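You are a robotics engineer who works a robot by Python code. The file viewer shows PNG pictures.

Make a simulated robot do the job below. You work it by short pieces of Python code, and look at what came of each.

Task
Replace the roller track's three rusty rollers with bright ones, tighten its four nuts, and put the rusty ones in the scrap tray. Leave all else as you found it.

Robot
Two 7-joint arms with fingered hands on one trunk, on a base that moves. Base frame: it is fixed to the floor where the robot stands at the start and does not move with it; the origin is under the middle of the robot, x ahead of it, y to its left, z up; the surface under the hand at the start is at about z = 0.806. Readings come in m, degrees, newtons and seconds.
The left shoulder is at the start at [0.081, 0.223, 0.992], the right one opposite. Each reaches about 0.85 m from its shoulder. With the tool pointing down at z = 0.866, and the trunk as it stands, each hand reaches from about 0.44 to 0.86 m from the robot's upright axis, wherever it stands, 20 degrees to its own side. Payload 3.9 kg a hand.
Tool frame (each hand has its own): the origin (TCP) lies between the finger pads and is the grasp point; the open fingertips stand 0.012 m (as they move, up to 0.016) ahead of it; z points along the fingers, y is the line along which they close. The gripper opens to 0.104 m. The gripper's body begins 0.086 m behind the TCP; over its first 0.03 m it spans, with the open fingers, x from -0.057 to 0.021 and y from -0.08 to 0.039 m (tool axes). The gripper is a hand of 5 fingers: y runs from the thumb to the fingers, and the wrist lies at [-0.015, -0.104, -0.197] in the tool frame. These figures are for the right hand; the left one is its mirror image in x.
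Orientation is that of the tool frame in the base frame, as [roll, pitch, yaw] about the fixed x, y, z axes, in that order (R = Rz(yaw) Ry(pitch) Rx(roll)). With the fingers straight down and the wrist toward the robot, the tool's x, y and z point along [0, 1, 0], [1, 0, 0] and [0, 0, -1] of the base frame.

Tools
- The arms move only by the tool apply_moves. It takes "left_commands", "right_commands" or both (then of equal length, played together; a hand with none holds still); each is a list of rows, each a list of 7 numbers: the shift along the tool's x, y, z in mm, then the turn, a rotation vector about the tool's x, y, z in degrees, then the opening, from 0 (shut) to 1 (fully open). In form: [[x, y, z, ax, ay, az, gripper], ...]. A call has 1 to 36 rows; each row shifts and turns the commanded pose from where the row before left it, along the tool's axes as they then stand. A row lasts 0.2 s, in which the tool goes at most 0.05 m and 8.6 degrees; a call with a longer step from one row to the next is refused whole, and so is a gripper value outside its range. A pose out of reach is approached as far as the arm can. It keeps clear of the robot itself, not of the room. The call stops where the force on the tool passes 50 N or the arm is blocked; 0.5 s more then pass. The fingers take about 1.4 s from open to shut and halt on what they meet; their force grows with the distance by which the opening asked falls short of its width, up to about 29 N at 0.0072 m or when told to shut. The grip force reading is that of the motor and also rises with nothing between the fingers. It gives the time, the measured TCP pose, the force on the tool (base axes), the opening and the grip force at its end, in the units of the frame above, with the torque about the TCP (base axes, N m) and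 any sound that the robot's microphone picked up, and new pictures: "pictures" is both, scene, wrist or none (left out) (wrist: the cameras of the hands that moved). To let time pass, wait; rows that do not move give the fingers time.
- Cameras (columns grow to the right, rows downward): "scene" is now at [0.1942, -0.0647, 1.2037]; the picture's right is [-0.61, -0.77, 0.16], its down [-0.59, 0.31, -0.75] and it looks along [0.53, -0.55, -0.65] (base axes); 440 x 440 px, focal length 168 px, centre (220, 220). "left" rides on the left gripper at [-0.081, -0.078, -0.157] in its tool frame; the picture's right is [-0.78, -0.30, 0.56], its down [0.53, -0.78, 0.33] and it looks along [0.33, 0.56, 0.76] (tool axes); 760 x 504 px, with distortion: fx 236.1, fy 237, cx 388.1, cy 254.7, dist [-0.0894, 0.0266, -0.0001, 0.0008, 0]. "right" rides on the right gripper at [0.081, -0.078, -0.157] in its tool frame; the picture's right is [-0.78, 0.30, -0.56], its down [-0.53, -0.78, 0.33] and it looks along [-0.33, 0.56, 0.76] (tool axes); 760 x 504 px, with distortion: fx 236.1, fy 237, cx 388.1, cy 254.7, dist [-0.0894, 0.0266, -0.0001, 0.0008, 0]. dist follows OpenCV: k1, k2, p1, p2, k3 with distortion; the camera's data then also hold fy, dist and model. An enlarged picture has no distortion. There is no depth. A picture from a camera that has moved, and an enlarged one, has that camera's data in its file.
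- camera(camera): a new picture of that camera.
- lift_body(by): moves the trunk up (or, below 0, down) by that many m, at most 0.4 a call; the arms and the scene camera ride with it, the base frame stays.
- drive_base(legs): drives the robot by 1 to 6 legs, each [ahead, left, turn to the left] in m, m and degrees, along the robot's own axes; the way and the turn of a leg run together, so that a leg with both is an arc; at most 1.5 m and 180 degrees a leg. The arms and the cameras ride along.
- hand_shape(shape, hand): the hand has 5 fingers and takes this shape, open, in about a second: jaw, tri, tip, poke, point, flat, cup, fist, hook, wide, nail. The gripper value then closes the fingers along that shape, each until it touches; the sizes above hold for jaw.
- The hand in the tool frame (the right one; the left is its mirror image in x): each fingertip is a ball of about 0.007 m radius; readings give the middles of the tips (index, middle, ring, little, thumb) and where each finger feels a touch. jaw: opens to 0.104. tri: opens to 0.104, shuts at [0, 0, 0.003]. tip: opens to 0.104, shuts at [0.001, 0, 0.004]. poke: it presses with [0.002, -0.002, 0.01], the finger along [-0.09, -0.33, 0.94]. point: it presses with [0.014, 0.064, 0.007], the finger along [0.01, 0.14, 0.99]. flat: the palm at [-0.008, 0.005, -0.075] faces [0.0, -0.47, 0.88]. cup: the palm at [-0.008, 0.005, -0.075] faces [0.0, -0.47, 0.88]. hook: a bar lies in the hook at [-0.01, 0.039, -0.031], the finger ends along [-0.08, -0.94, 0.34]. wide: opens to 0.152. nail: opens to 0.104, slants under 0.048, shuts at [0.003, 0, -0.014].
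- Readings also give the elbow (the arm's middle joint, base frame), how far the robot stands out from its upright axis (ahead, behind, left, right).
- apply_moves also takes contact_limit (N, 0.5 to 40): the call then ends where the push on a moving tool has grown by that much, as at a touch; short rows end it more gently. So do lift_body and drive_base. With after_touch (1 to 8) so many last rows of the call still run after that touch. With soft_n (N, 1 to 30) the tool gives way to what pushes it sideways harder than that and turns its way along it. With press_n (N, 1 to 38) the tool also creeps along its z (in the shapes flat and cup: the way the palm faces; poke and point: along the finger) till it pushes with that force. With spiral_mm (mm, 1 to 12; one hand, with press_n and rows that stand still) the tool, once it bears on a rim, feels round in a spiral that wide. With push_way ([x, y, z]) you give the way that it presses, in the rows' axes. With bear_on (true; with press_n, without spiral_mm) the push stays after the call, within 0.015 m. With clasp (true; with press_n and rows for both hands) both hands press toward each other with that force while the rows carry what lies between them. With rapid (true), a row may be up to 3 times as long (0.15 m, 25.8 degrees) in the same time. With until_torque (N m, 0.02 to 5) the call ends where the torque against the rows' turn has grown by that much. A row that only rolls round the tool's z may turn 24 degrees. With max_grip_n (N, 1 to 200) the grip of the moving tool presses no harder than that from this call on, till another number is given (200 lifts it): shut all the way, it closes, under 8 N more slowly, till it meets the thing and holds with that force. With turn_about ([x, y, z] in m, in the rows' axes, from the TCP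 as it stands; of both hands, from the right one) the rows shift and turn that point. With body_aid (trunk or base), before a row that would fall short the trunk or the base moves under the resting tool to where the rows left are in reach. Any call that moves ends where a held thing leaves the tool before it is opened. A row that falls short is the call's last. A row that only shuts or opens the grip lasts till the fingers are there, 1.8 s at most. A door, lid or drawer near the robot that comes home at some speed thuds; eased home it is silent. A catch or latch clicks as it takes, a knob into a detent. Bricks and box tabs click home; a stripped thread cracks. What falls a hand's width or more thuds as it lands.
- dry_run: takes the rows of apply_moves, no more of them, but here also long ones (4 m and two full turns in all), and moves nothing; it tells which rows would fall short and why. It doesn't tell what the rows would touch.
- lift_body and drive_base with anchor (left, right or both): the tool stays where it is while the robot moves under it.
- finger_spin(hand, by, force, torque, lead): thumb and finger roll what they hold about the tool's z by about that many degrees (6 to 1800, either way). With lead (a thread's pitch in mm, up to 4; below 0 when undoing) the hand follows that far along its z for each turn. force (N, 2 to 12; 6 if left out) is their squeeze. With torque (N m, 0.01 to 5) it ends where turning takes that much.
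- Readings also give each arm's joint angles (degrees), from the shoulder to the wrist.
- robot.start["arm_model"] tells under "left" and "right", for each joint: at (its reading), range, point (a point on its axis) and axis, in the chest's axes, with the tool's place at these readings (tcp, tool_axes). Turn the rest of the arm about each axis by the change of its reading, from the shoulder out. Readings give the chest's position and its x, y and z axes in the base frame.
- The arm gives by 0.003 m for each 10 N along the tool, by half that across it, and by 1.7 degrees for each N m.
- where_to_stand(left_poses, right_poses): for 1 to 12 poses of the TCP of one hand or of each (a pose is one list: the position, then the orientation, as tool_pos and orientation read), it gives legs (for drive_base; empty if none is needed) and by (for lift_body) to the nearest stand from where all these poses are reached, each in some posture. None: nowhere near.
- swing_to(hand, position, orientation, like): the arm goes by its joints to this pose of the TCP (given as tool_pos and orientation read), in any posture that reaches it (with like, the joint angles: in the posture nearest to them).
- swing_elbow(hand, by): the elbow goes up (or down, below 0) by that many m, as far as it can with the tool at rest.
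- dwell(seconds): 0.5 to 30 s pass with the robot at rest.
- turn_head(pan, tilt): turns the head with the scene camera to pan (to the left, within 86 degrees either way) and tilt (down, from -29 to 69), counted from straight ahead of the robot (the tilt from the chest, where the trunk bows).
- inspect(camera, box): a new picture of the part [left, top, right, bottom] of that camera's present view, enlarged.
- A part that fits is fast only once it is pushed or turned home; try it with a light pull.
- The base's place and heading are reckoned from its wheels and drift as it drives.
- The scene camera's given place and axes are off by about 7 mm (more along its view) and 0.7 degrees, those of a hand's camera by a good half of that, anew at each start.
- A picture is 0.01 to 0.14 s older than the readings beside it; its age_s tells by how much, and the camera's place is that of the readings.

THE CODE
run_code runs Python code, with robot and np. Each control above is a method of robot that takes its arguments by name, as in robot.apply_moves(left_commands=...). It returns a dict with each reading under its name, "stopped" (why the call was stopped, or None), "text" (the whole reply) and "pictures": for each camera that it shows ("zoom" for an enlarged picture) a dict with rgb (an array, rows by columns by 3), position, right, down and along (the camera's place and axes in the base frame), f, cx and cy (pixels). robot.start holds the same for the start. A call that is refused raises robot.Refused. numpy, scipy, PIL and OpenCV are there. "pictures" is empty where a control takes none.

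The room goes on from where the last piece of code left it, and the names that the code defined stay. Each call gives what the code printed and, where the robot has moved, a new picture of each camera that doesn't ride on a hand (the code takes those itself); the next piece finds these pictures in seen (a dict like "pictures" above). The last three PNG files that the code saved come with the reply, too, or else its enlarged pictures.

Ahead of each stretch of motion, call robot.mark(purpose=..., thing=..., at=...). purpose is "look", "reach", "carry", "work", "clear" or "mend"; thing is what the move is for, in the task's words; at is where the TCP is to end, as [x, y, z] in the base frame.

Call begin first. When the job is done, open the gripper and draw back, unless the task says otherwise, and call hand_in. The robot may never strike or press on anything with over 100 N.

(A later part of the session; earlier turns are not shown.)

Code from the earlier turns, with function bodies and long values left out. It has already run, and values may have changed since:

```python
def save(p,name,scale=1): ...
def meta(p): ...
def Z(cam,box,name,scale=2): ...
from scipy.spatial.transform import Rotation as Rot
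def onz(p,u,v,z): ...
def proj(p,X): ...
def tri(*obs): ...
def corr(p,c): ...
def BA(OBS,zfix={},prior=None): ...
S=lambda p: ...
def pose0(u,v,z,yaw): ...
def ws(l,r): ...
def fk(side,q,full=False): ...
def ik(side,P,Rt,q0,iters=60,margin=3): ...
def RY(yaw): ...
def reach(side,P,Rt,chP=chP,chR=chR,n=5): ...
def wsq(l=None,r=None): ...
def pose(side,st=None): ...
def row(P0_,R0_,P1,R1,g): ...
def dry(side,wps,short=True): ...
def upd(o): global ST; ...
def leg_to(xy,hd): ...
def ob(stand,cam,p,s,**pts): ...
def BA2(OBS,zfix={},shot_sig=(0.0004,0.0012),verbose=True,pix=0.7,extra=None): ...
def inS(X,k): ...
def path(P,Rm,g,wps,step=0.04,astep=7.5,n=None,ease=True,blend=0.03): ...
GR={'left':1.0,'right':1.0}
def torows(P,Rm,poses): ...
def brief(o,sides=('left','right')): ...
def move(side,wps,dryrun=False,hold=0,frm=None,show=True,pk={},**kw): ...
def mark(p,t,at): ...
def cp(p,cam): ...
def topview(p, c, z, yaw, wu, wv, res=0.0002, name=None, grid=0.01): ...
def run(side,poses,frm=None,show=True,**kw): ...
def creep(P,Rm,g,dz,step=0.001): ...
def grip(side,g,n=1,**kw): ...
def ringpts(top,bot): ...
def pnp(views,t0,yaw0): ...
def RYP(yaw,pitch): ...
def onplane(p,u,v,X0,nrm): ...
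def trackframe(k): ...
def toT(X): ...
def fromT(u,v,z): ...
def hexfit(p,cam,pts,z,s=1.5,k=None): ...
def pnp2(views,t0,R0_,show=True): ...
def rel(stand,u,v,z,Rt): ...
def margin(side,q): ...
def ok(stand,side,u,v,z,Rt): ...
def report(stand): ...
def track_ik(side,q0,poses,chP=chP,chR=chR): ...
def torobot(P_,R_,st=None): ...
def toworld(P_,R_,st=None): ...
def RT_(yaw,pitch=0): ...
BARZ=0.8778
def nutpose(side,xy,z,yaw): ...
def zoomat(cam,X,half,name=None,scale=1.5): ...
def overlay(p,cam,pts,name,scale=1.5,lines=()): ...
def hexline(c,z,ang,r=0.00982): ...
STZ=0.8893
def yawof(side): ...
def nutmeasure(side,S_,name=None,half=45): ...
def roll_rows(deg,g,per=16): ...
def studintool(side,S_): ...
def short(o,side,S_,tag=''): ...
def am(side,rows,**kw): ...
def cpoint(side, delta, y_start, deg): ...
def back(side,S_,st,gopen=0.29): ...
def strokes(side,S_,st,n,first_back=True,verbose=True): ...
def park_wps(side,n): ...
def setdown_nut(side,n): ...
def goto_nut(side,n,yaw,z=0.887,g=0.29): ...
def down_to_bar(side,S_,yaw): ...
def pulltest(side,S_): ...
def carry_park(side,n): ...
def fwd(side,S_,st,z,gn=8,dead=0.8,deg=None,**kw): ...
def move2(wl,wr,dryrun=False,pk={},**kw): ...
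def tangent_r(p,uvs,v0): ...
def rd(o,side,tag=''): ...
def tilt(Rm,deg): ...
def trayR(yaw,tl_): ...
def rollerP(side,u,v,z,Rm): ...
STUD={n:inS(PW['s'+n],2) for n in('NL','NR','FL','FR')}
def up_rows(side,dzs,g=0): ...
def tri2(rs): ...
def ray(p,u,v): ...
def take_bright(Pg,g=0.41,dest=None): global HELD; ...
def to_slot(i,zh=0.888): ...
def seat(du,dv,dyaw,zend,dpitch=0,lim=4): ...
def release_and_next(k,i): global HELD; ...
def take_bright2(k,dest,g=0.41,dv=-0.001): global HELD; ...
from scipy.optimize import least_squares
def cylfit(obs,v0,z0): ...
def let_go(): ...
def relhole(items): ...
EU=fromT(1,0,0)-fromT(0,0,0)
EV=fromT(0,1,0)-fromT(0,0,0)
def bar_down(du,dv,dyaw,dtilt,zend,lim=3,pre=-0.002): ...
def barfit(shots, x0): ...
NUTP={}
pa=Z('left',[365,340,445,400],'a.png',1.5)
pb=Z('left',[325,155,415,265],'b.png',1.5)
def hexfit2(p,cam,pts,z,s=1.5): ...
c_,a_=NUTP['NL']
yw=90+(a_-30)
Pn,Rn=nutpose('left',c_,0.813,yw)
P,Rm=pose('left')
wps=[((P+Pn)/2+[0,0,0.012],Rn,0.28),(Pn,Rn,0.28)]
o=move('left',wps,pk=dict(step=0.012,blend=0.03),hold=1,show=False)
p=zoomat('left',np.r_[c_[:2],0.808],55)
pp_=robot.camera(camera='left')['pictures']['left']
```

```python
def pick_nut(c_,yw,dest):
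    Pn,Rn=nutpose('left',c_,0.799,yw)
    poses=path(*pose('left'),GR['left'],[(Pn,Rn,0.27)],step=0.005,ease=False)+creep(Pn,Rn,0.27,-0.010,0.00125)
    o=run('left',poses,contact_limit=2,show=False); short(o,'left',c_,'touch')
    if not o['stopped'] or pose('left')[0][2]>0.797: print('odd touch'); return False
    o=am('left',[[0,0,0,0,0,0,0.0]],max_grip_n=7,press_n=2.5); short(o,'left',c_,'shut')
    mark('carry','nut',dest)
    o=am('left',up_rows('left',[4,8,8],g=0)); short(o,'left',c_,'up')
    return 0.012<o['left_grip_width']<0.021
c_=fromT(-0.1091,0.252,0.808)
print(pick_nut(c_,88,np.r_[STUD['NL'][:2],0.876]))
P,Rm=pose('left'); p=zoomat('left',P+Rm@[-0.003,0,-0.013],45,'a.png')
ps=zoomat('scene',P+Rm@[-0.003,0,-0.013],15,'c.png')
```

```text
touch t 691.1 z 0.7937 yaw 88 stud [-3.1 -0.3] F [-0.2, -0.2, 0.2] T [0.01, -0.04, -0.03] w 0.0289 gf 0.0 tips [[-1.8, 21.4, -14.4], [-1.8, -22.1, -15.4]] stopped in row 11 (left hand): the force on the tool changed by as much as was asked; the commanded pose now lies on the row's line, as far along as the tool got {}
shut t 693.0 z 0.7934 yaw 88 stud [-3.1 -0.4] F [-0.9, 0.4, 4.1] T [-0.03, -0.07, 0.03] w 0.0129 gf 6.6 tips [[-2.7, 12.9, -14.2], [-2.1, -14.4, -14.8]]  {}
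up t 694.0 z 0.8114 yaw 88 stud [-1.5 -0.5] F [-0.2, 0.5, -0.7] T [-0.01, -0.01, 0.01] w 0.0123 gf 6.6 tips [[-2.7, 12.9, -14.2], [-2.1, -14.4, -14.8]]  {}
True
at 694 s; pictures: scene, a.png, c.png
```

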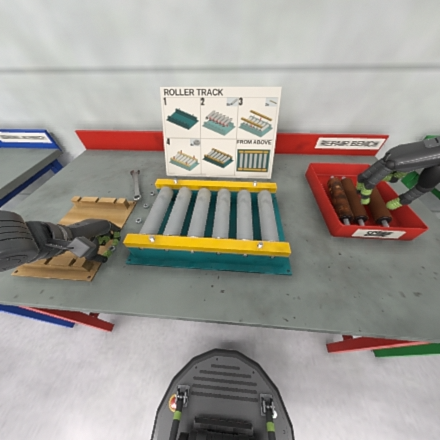

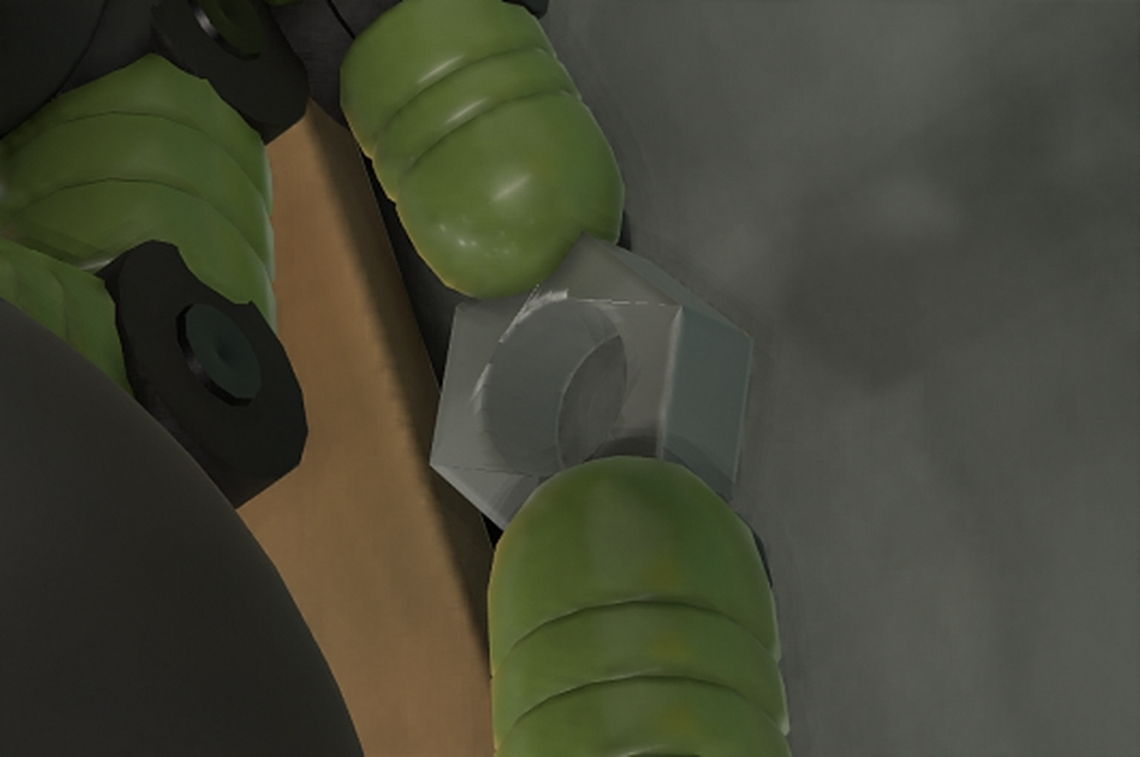

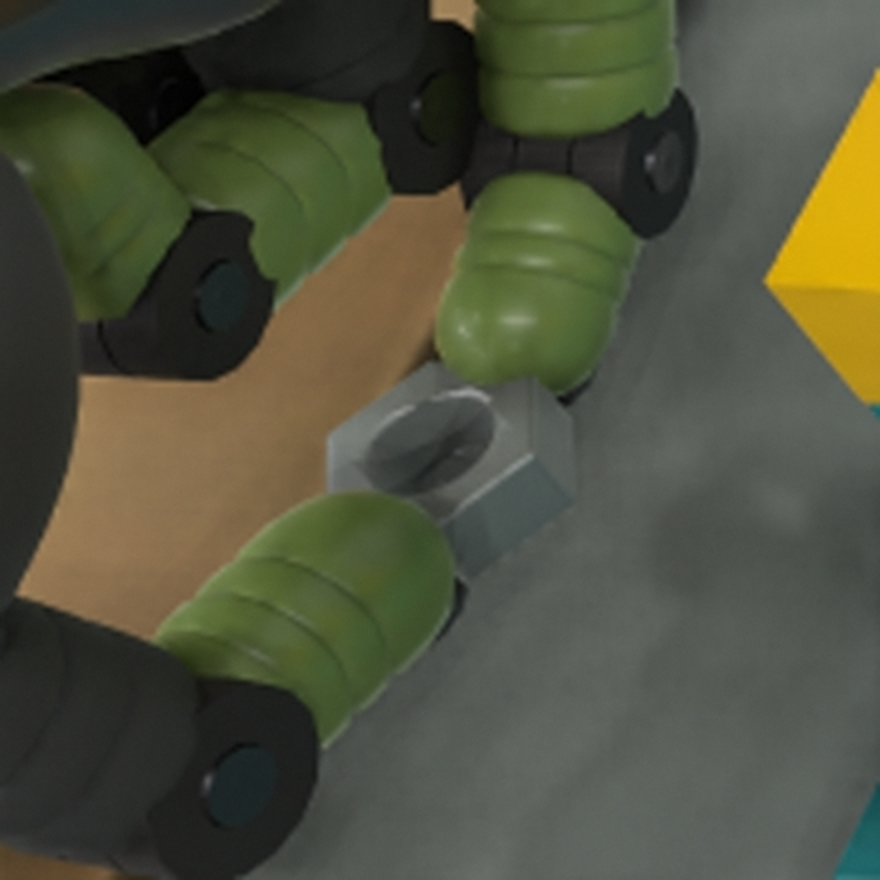

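```python
NR_=0.0097; NH=0.0082
def nutfit(obs,x0=None,side='left',prior=1.0):
    """obs: (pic,cam,scale,[(k,top,px)]) corner k at 60k deg (tool xy, k=0 along +x); returns pose of the top face centre in tool frame"""
    P,Rm=pose(side); pr_=[(cp(p_,cam),s,pts,cam) for p_,cam,s,pts in obs]
    def res(x):
        Rn_=Rot.from_rotvec(np.radians(x[3:6])).as_matrix(); r=[]
        for c,s,pts,cam in pr_:
            for k,top,px in pts:
                l=np.array([0,0,0.]) if k=='c' else np.array([NR_*np.cos(k*np.pi/3),NR_*np.sin(k*np.pi/3),0])
                l=l+[0,0,0 if top else NH]
                X=P+Rm@(x[:3]/1000+Rn_@l)+(x[6:9]/1000 if cam!=side else 0)
                o_,d=ray(c,px[0]/s,px[1]/s); r+=list(np.cross(X-o_,d)*1000/0.12)
        r+=list(x[6:9]/1.5); r+=[(x[0]+2.8)/1.5*prior,(x[1]+0.6)/1.0*prior,(x[2]+14.8)/0.8*prior]
        return np.array(r)
    s=least_squares(res,[-3,-0.5,-15,0,0,0,0,0,0]); return s.x,np.sqrt(np.mean(s.fun**2))
def nutdraw(p_,cam,x,name,scale=1.5,side='left',extra=()):
    P,Rm=pose(side); Rn_=Rot.from_rotvec(np.radians(x[3:6])).as_matrix(); off=x[6:9]/1000 if cam!=side else 0
    W=lambda l:P+Rm@(x[:3]/1000+Rn_@np.array(l))+off
    ls=[[W([NR_*np.cos(k*np.pi/3),NR_*np.sin(k*np.pi/3),z]) for k in range(7)] for z in(0,NH)]+[[W([0.0051*np.cos(t),0.0051*np.sin(t),z]) for t in np.linspace(0,6.3,25)] for z in(0,NH)]
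    overlay(p_,cam,[W([NR_,0,0])],name,scale,ls+list(extra))
x0=np.array([-2.8,-0.6,-14.8,0,0,0,0,0,0]); P,Rm=pose('left')
for cam,p_,s in(('left',p,1.5),('scene',ps,2)):
    print(cam,[(k,(proj(cp(p_,cam),P+Rm@(x0[:3]/1000+[NR_*np.cos(k*np.pi/3),NR_*np.sin(k*np.pi/3),0]))[0]*s).round().tolist()) for k in range(6)])
x,r=nutfit([(p,'left',1.5,[(2,1,(584,233)),(3,1,(682,308)),(0,1,(430,463)),(1,1,(455,305)),(3,0,(753,338)),('c',1,(554,387))]),(ps,'scene',2,[(1,1,(436,362)),(0,1,(329,440)),(3,1,(533,455)),(3,0,(574,499)),(4,0,(470,578)),('c',1,(430,443))])])
print(x.round(2),r); nutdraw(p,'left',x,'a.png'); nutdraw(ps,'scene',x,'c.png',2)
```

```text
left [(0, [431.0, 458.0]), (1, [455.0, 299.0]), (2, [575.0, 221.0]), (3, [681.0, 301.0]), (4, [660.0, 468.0]), (5, [531.0, 546.0])]
scene [(0, [333.0, 432.0]), (1, [434.0, 357.0]), (2, [534.0, 367.0]), (3, [537.0, 452.0]), (4, [436.0, 529.0]), (5, [333.0, 519.0])]
[ -2.36  -0.68 -14.29   2.22  -0.43   0.2    0.73   0.9   -0.89] 1.3328236868658945
at 694 s; pictures: a.png, c.png
```

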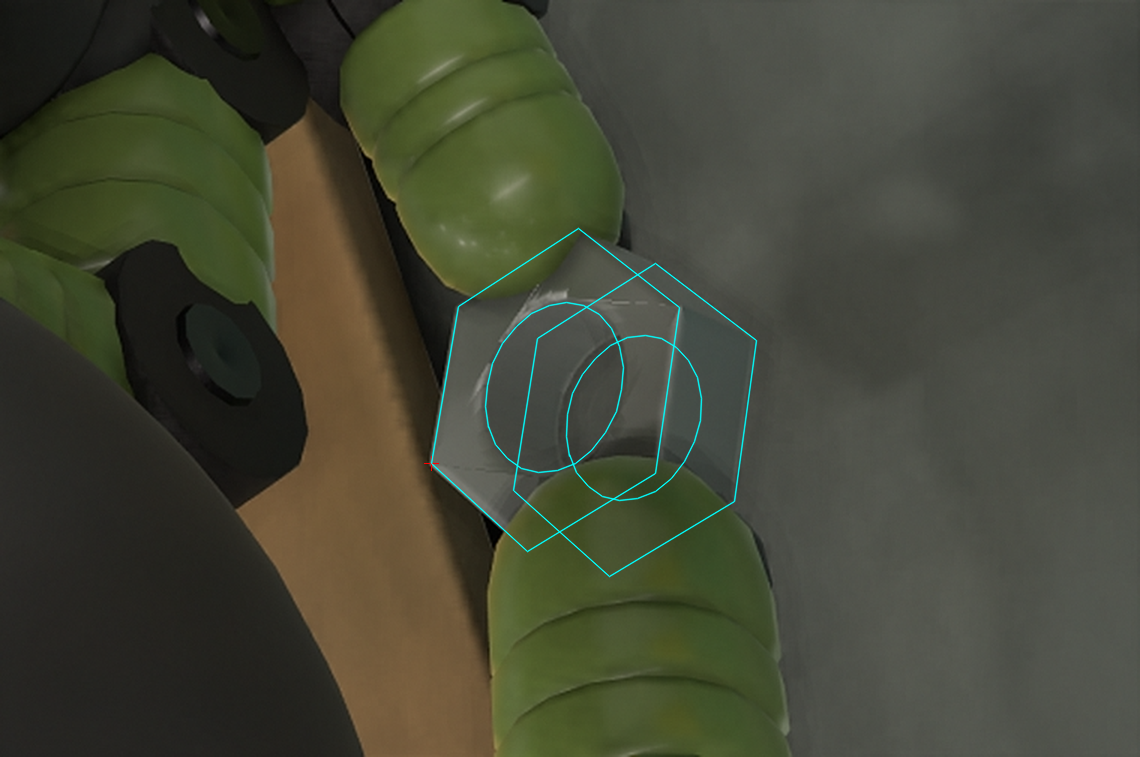

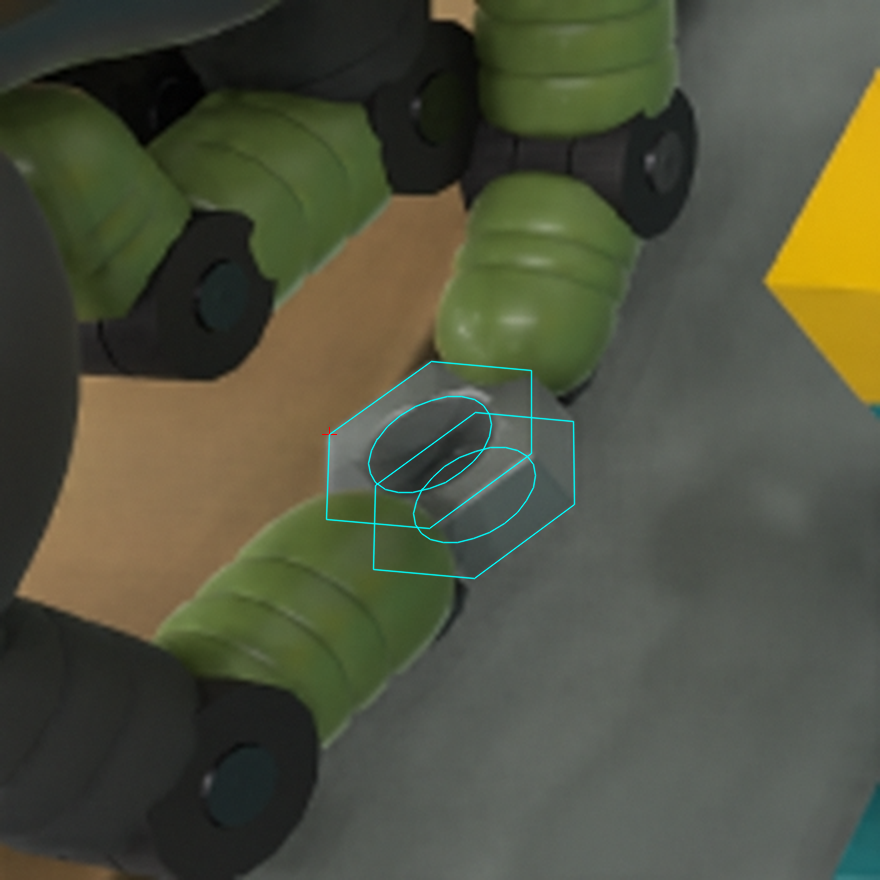

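```python
def carry_to_stud(n,yaw=120,zh=0.890):
    P,Rm=pose('left'); Pn,Rn=nutpose('left',STUD[n],zh,yaw)
    wps=[(np.r_[P[:2],0.91],Rm,0),(np.r_[Pn[:2],0.912],Rn,0)]
    poses=path(P,Rm,0,wps+[(Pn+[0,0,0.012],Rn,0)],step=0.03,astep=6,blend=0.02)+[(Pn+[0,0,d],Rn,0) for d in(0.008,0.004,0.0015,0,0)]
    o=run('left',poses,show=False); short(o,'left',STUD[n],'hover'); return o
def look3(n):
    X=np.r_[STUD[n][:2],0.889]
    return zoomat('left',X,45,'a.png'),zoomat('scene',X,15,'c.png'),zoomat('right',X,25,'r.png')
o=carry_to_stud('NL'); p,ps,pr=look3('NL')
```

```text
hover t 697.3 z 0.8893 yaw 120 stud [-4.4 -1.8] F [0.7, 0.7, -0.4] T [0.01, 0.01, 0.0] w 0.0123 gf 7.0 tips [[-2.7, 12.9, -14.2], [-2.1, -14.4, -14.8]]  {}
at 697 s; pictures: scene, a.png, c.png, r.png
```

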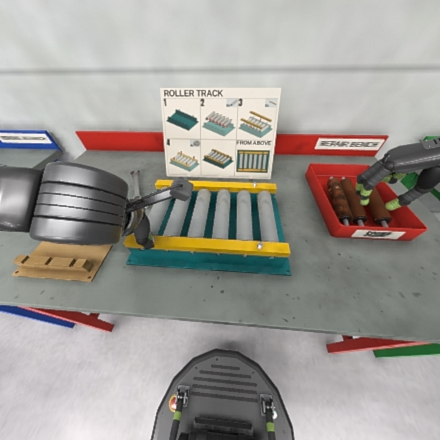

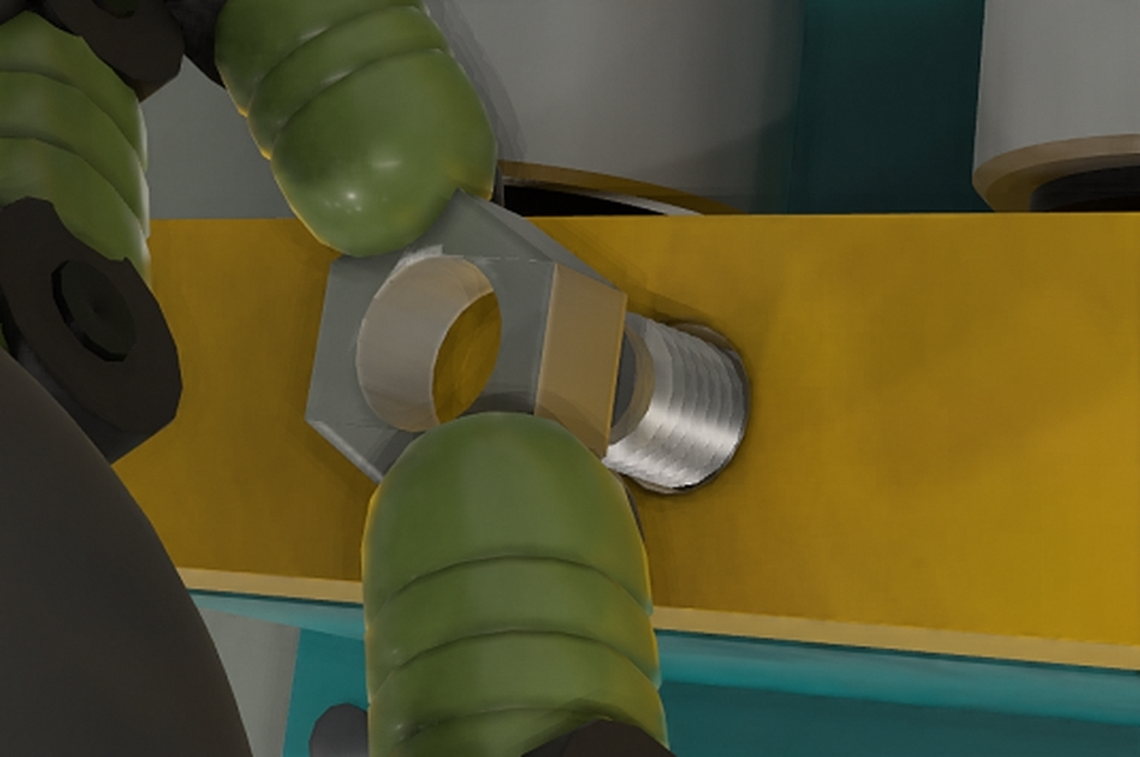

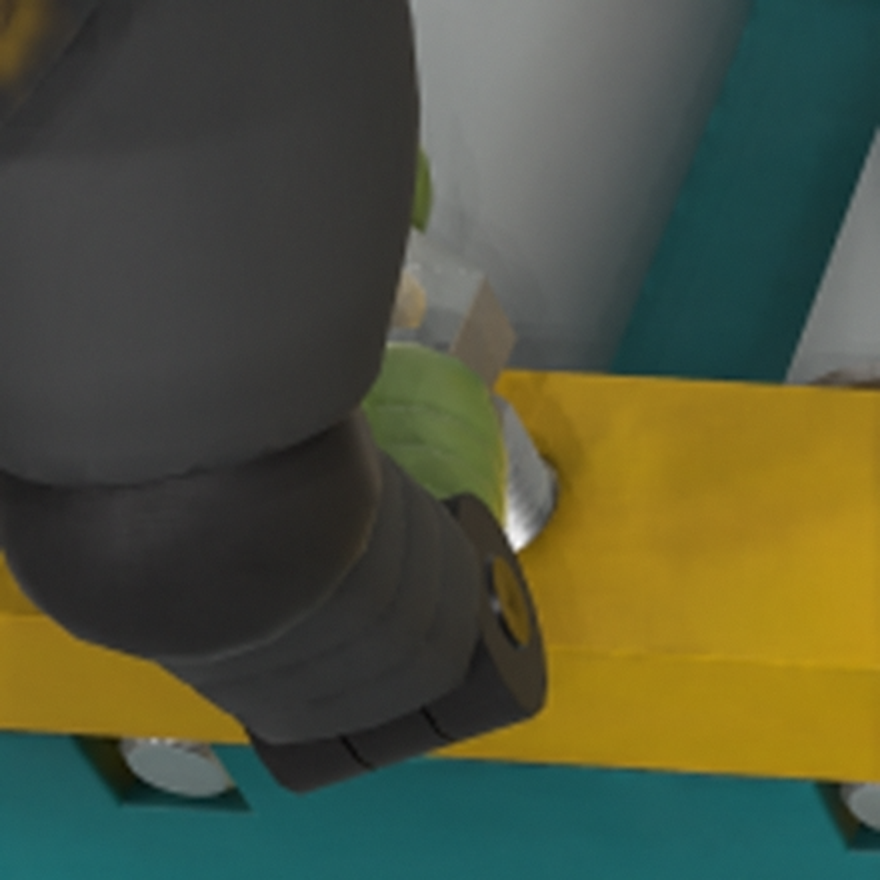

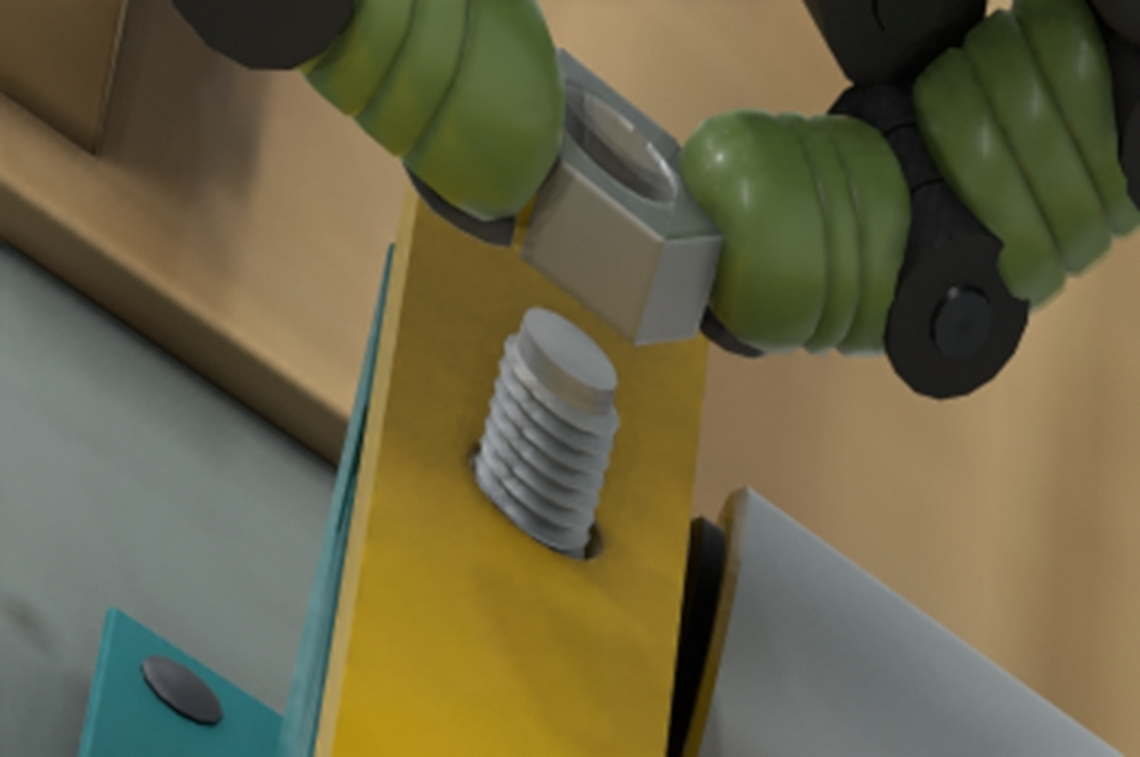

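```python
def nutrel(items,zn=None):
    P,Rm=pose('left'); zn=zn or P[2]+0.0143; A=[];b=[]
    for p_,cam,s,ref,zr,nut in items:
        c=cp(p_,cam); B=onz(c,ref[0]/s,ref[1]/s,zr); N=onz(c,nut[0]/s,nut[1]/s,zn); N2=onz(c,nut[0]/s,nut[1]/s,zn+0.001)
        d=(toT(N)-toT(B))[:2]*1000; sl=(toT(N2)-toT(N))[:2]*1000; print('  ',cam,'stud',toT(B).round(4),'nut-stud',d.round(2),'per mm z',sl.round(2))
        o_,e=ray(c,nut[0]/s,nut[1]/s); eT=toT(o_+e)-toT(o_); M=np.eye(3)-np.outer(eT,eT); A.append(M/0.25); b.append(M@np.r_[d,0]/0.25)
    A.append(np.array([[0,0,1/0.8]])); b.append([0]); x=np.linalg.lstsq(np.vstack(A),np.concatenate(b),rcond=None)[0]; print('  du,dv,dz',x.round(2)); return x
def studdraw(p_,cam,S_,name,scale=1.5):
    ring=lambda r,z:[[S_[0]+r*np.cos(t),S_[1]+r*np.sin(t),z] for t in np.linspace(0,6.3,31)]
    overlay(p_,cam,[],name,scale,[ring(0.0042,STZ),ring(0.005,BARZ)])
x=nutrel([(p,'left',1.5,(680,411),BARZ,(429,343)),(pr,'right',1.5,(568,353),STZ,(622,146))])
studdraw(p,'left',onz(cp(p,'left'),680/1.5,411/1.5,BARZ),'a.png')
```

```text
left stud [-0.1101  0.122   0.8778] nut-stud [-0.61  2.08] per mm z [-0.19 -0.75]
   right stud [-0.1102  0.1258  0.8893] nut-stud [0.29 2.91] per mm z [-0.14 -2.45]
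  du,dv,dz [-0.2   2.    0.24]
at 697 s; pictures: a.png
```

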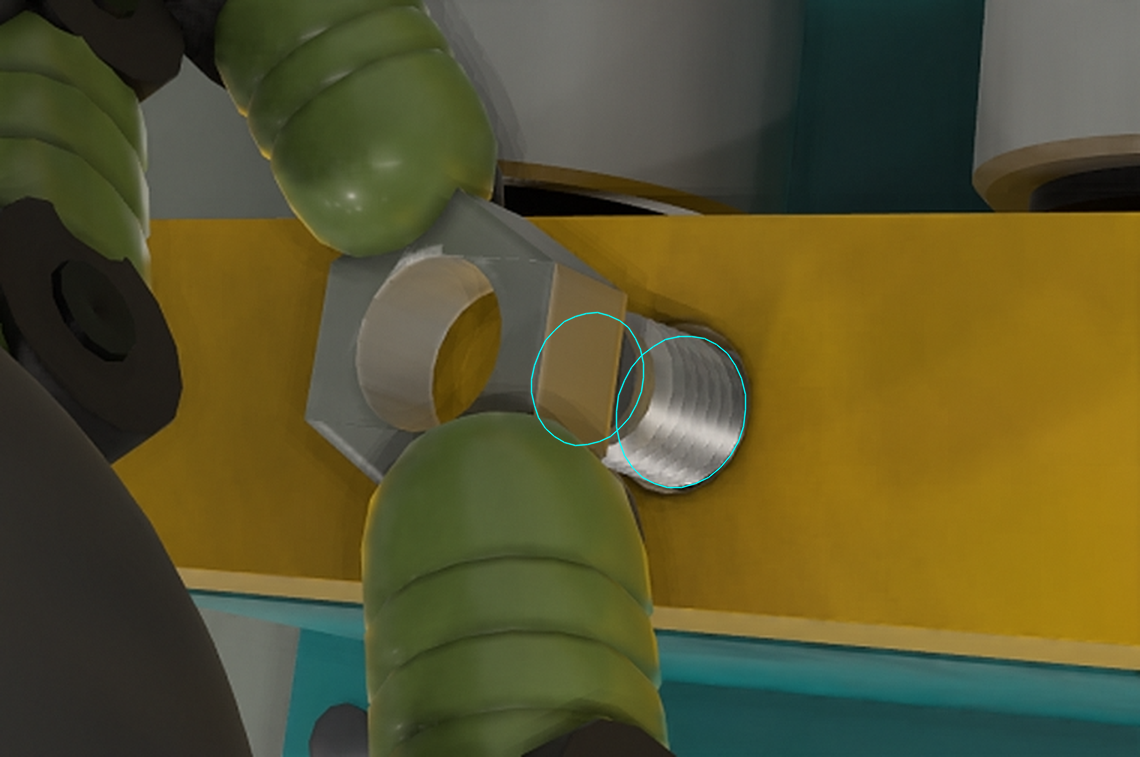

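```python
def nut_on(n,du,dv):
    P,Rm=pose('left'); tgt=P+EU*du/1000+EV*dv/1000
    A=np.r_[tgt[:2],0.8853]
    o=run('left',path(P,Rm,0,[(A,Rm,0)],n=3),show=False); P,_=pose('left'); e=(toT(P)-toT(tgt))[:2]*1000; print('left over',e.round(2),P[2])
    poses=[(np.r_[tgt[:2],P[2]-0.0005],Rm,0)]; poses+=creep(poses[0][0],Rm,0,0.8725-P[2],0.0012)
    o=run('left',poses,contact_limit=2,show=False); short(o,'left',STUD[n],'on'); print('left over',((toT(pose('left')[0])-toT(tgt))[:2]*1000).round(2)); return o
o=nut_on('NL',0.2,-2.0); p,ps,pr=look3('NL')
```

```text
left over [-1.13 -0.04] 0.8864
on t 701.5 z 0.8779 yaw 120 stud [-2.6 -0.8] F [0.2, 0.1, -0.2] T [0.0, -0.03, -0.03] w 0.0115 gf 6.5 tips [[-4.2, 13.1, -13.3], [-2.1, -14.4, -14.8]] stopped in row 10 (left hand): the force on the tool changed by as much as was asked; the commanded pose now lies on the row's line, as far along as the tool got {}
left over [-0.23 -0.02]
at 702 s; pictures: scene, a.png, c.png, r.png
```

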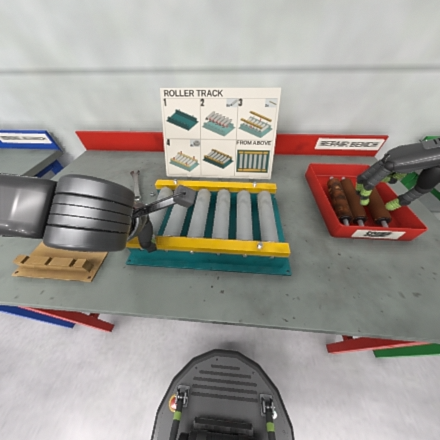

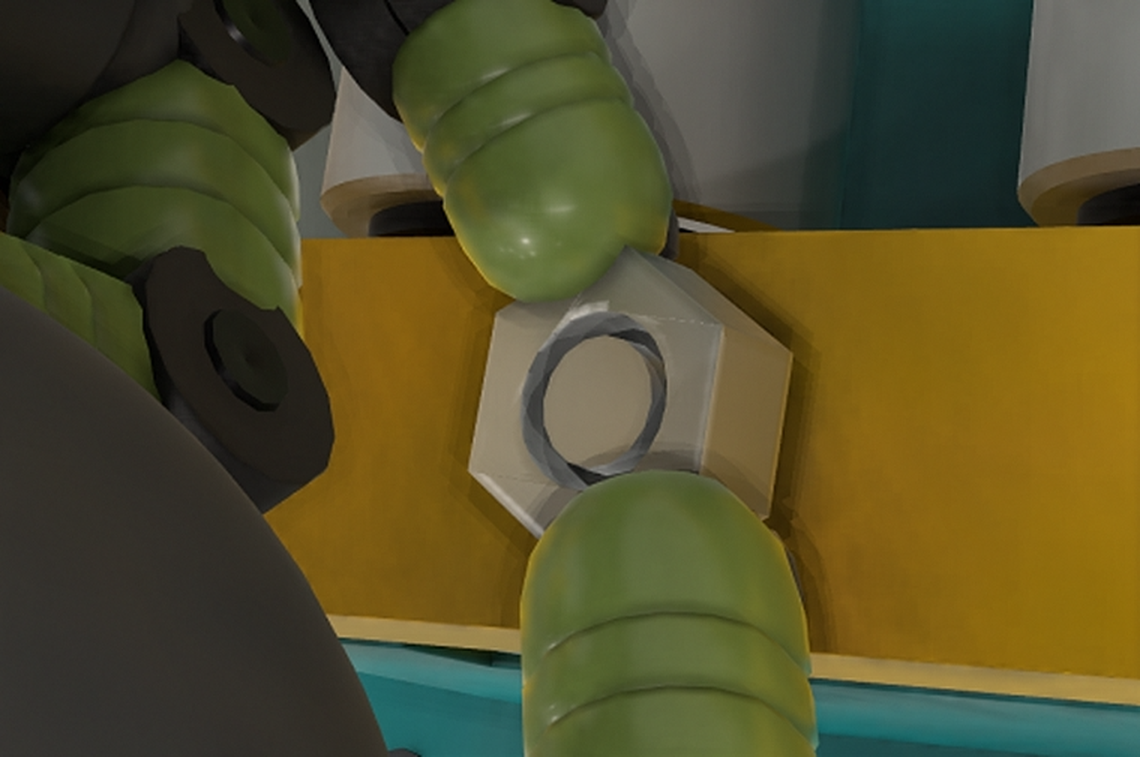

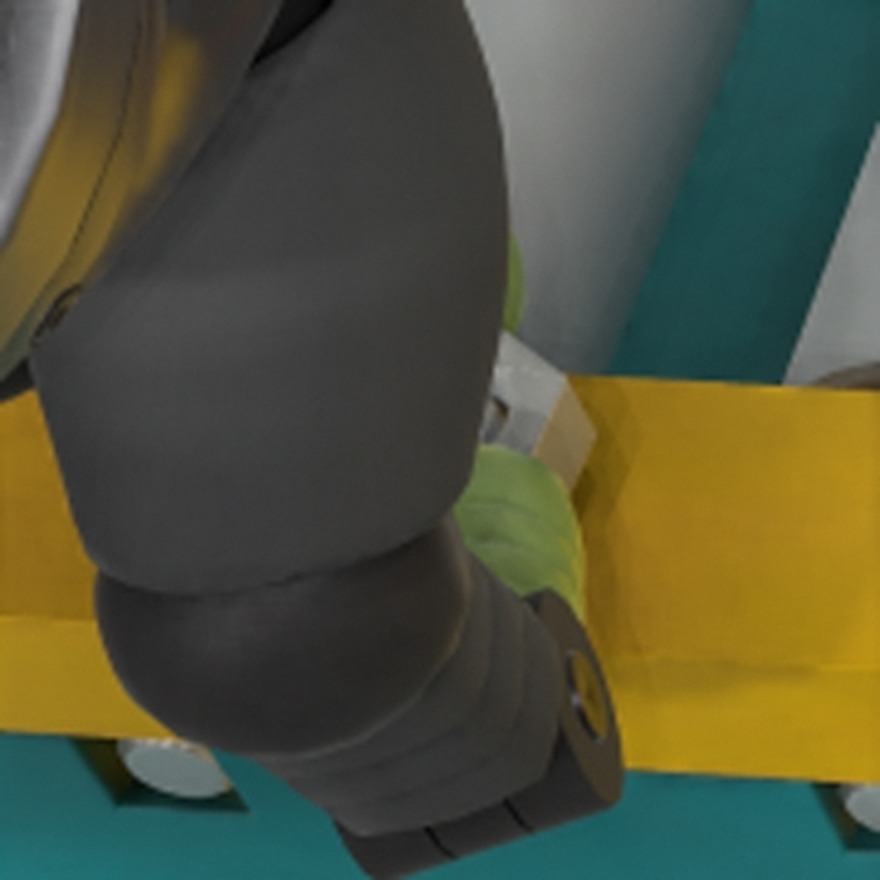

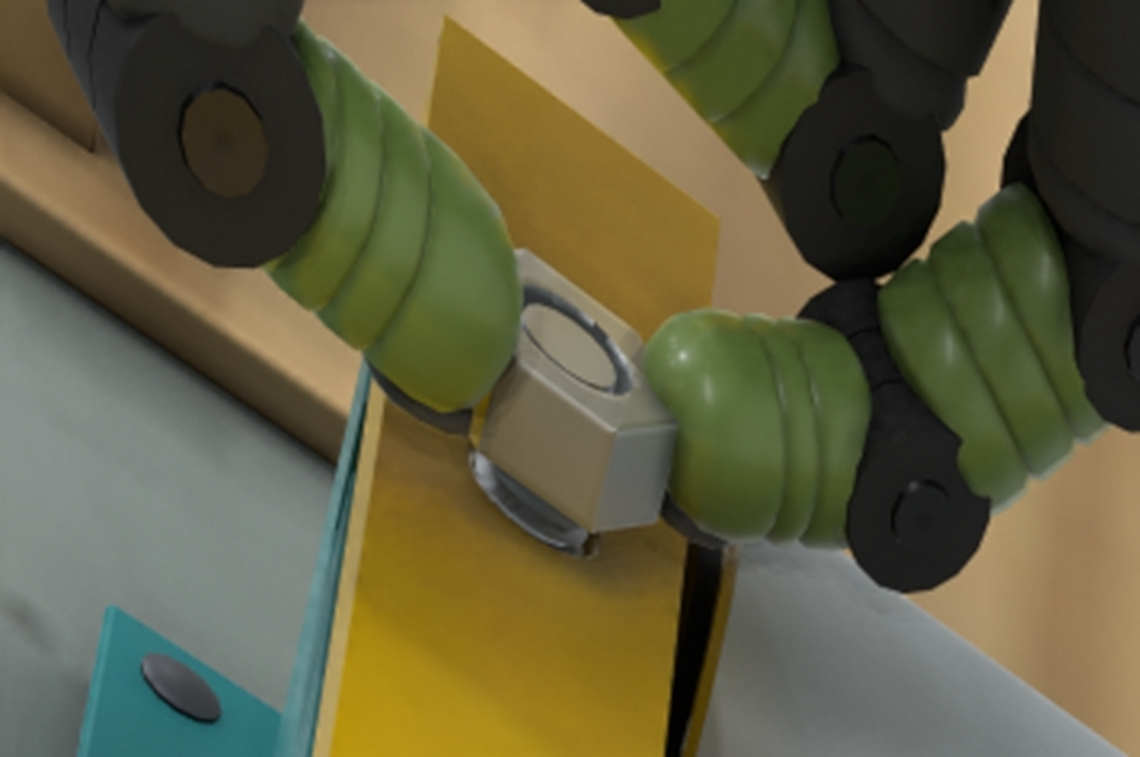

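```python
S_=STUD['NL']
rows=roll_rows(-180,0.0,per=14)
print(robot.dry_run(left_commands=rows)['text'][:120])
mark('work','nut',np.r_[S_[:2],0.872])
o=am('left',rows,turn_about=[-0.0026,-0.0007,0.0],press_n=2,max_grip_n=8); short(o,'left',S_,'first')
p,ps,pr=look3('NL')
```

```text
every row is in reach
left fingertips at the last pose, as now bent (base frame): [[0.376, -0.431, 0.89], [0.394, -0.437
first t 704.8 z 0.8755 yaw -60 stud [-1.3 -0.7] F [-0.3, 1.2, 2.7] T [-0.05, 0.0, -0.01] w 0.0118 gf 7.8 tips [[-3.5, 12.9, -14.1], [-2.1, -14.4, -14.8]]  {}
at 705 s; pictures: scene, a.png, c.png, r.png
```

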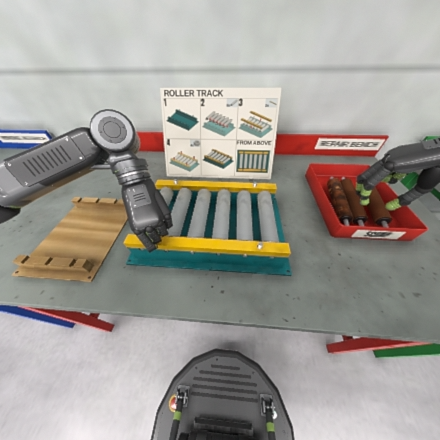

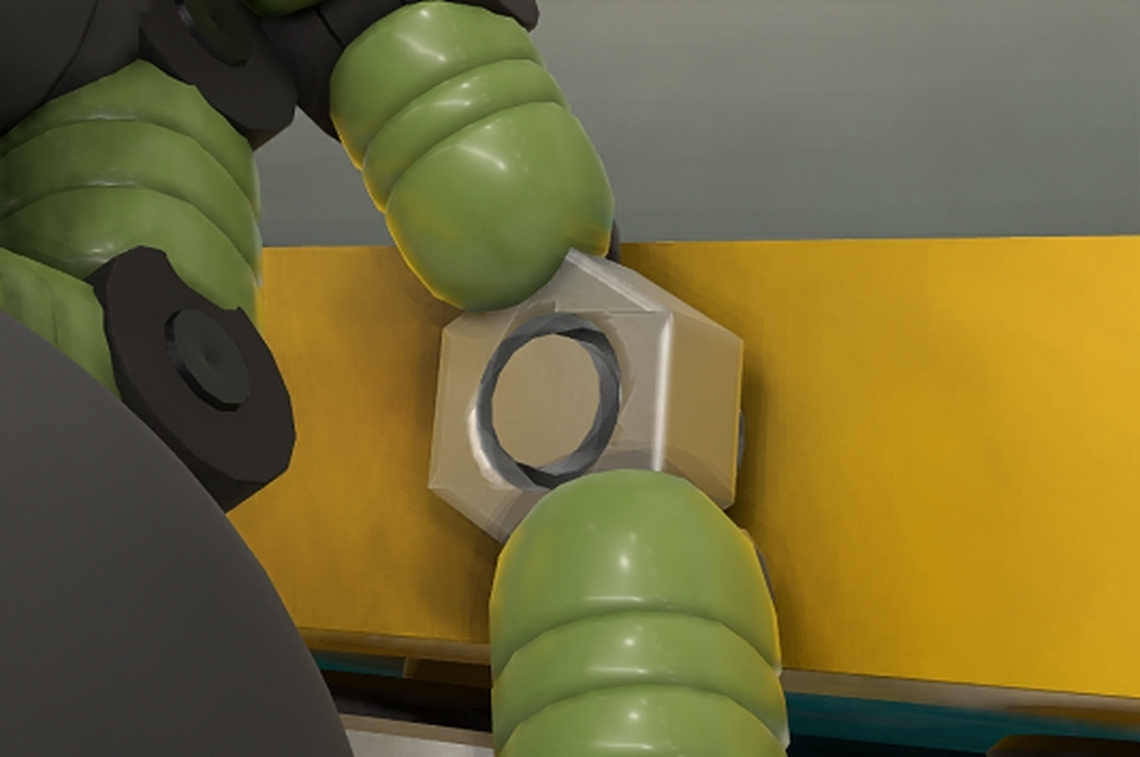

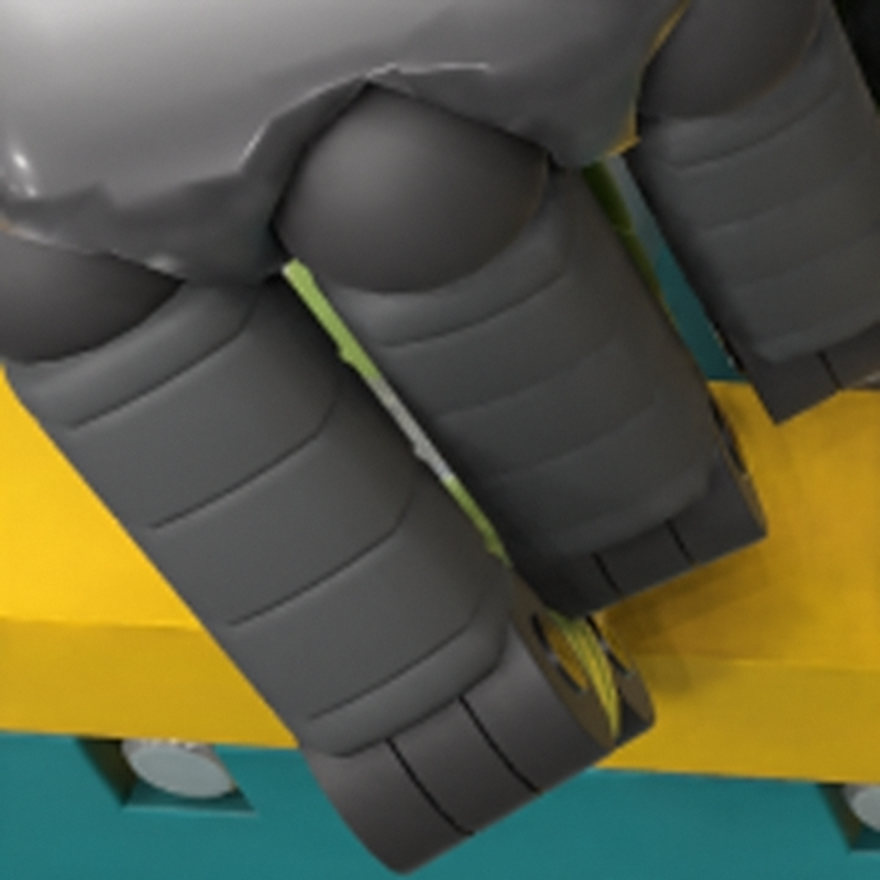

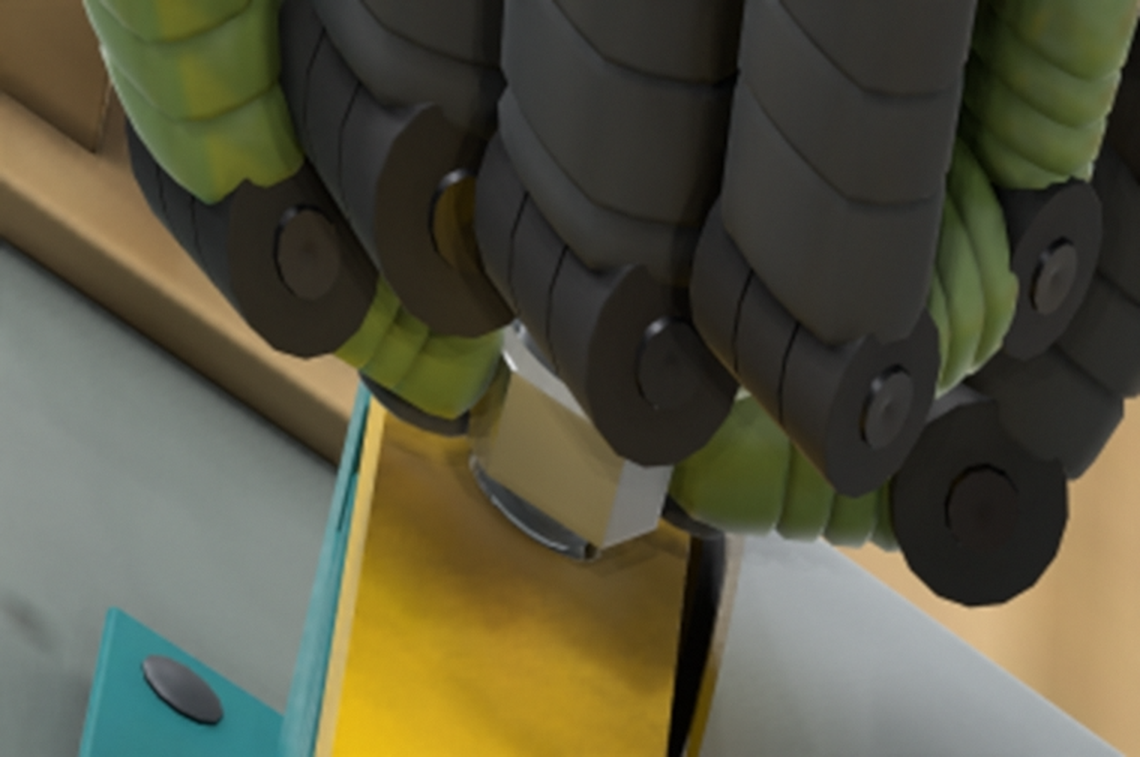

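```python
def screw(S_,st,n,tq=None,zmin=0.8743):
    side='left'
    for i in range(n):
        o=back(side,S_,st); 
        if o['stopped']: short(o,side,S_,'BACK STOP'); return o
        short(o,side,S_,' back') if st.get('v') else None
        st['delta']=st['delta']+st.pop('pend',np.zeros(2))
        st['z']=max(zmin,st['z']+st['deg']/360*0.0015)
        o=fwd(side,S_,st,st['z'],**({'until_torque':tq} if tq else {})); st['n']+=1; short(o,side,S_,'turn%d'%st['n'])
        if o['stopped']: return o
    return o
st=dict(y0=120,deg=-180,delta=np.zeros(2),z=0.8772,n=1,v=1)
o=screw(S_,st,3)
p,ps,pr=look3('NL')
```

```text
back t 708.3 z 0.8751 yaw 120 stud [-3.6 -0. ] F [0.6, -1.0, 0.3] T [-0.06, 0.02, 0.0] w 0.0294 gf 0.0 tips [[-1.4, 22.0, -13.1], [-2.3, -23.0, -15.2]]  {}
turn2 t 713.0 z 0.8757 yaw -60 stud [-3.5 -0.6] F [4.4, 2.0, -0.3] T [-0.02, -0.02, -0.01] w 0.0121 gf 7.4 tips [[-3.1, 12.6, -13.0], [-3.2, -14.9, -15.1]]  {}
 back t 716.5 z 0.8758 yaw 120 stud [-3.3  0.3] F [0.5, -0.9, -0.1] T [0.0, 0.04, -0.01] w 0.0292 gf 0.0 tips [[-1.7, 21.6, -12.7], [-2.2, -23.8, -14.3]]  {}
turn3 t 721.2 z 0.8776 yaw -60 stud [-3.9  0.1] F [0.4, -1.4, -0.3] T [0.04, 0.02, 0.04] w 0.0126 gf 7.8 tips [[-2.2, 13.2, -14.0], [-2.7, -14.9, -14.8]]  {}
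 back t 724.9 z 0.8756 yaw 120 stud [-4.2 -0.8] F [-0.1, -0.3, 0.6] T [0.0, 0.0, -0.02] w 0.0293 gf 0.1 tips [[-1.8, 21.9, -12.9], [-2.3, -22.9, -14.9]]  {}
turn4 t 729.1 z 0.877 yaw -60 stud [-3.   0.1] F [-0.7, -0.6, 0.9] T [0.02, -0.04, 0.02] w 0.0121 gf 8.2 tips [[-3.3, 13.4, -14.2], [-2.7, -14.9, -15.0]]  {}
at 729 s; pictures: scene, a.png, c.png, r.png
```

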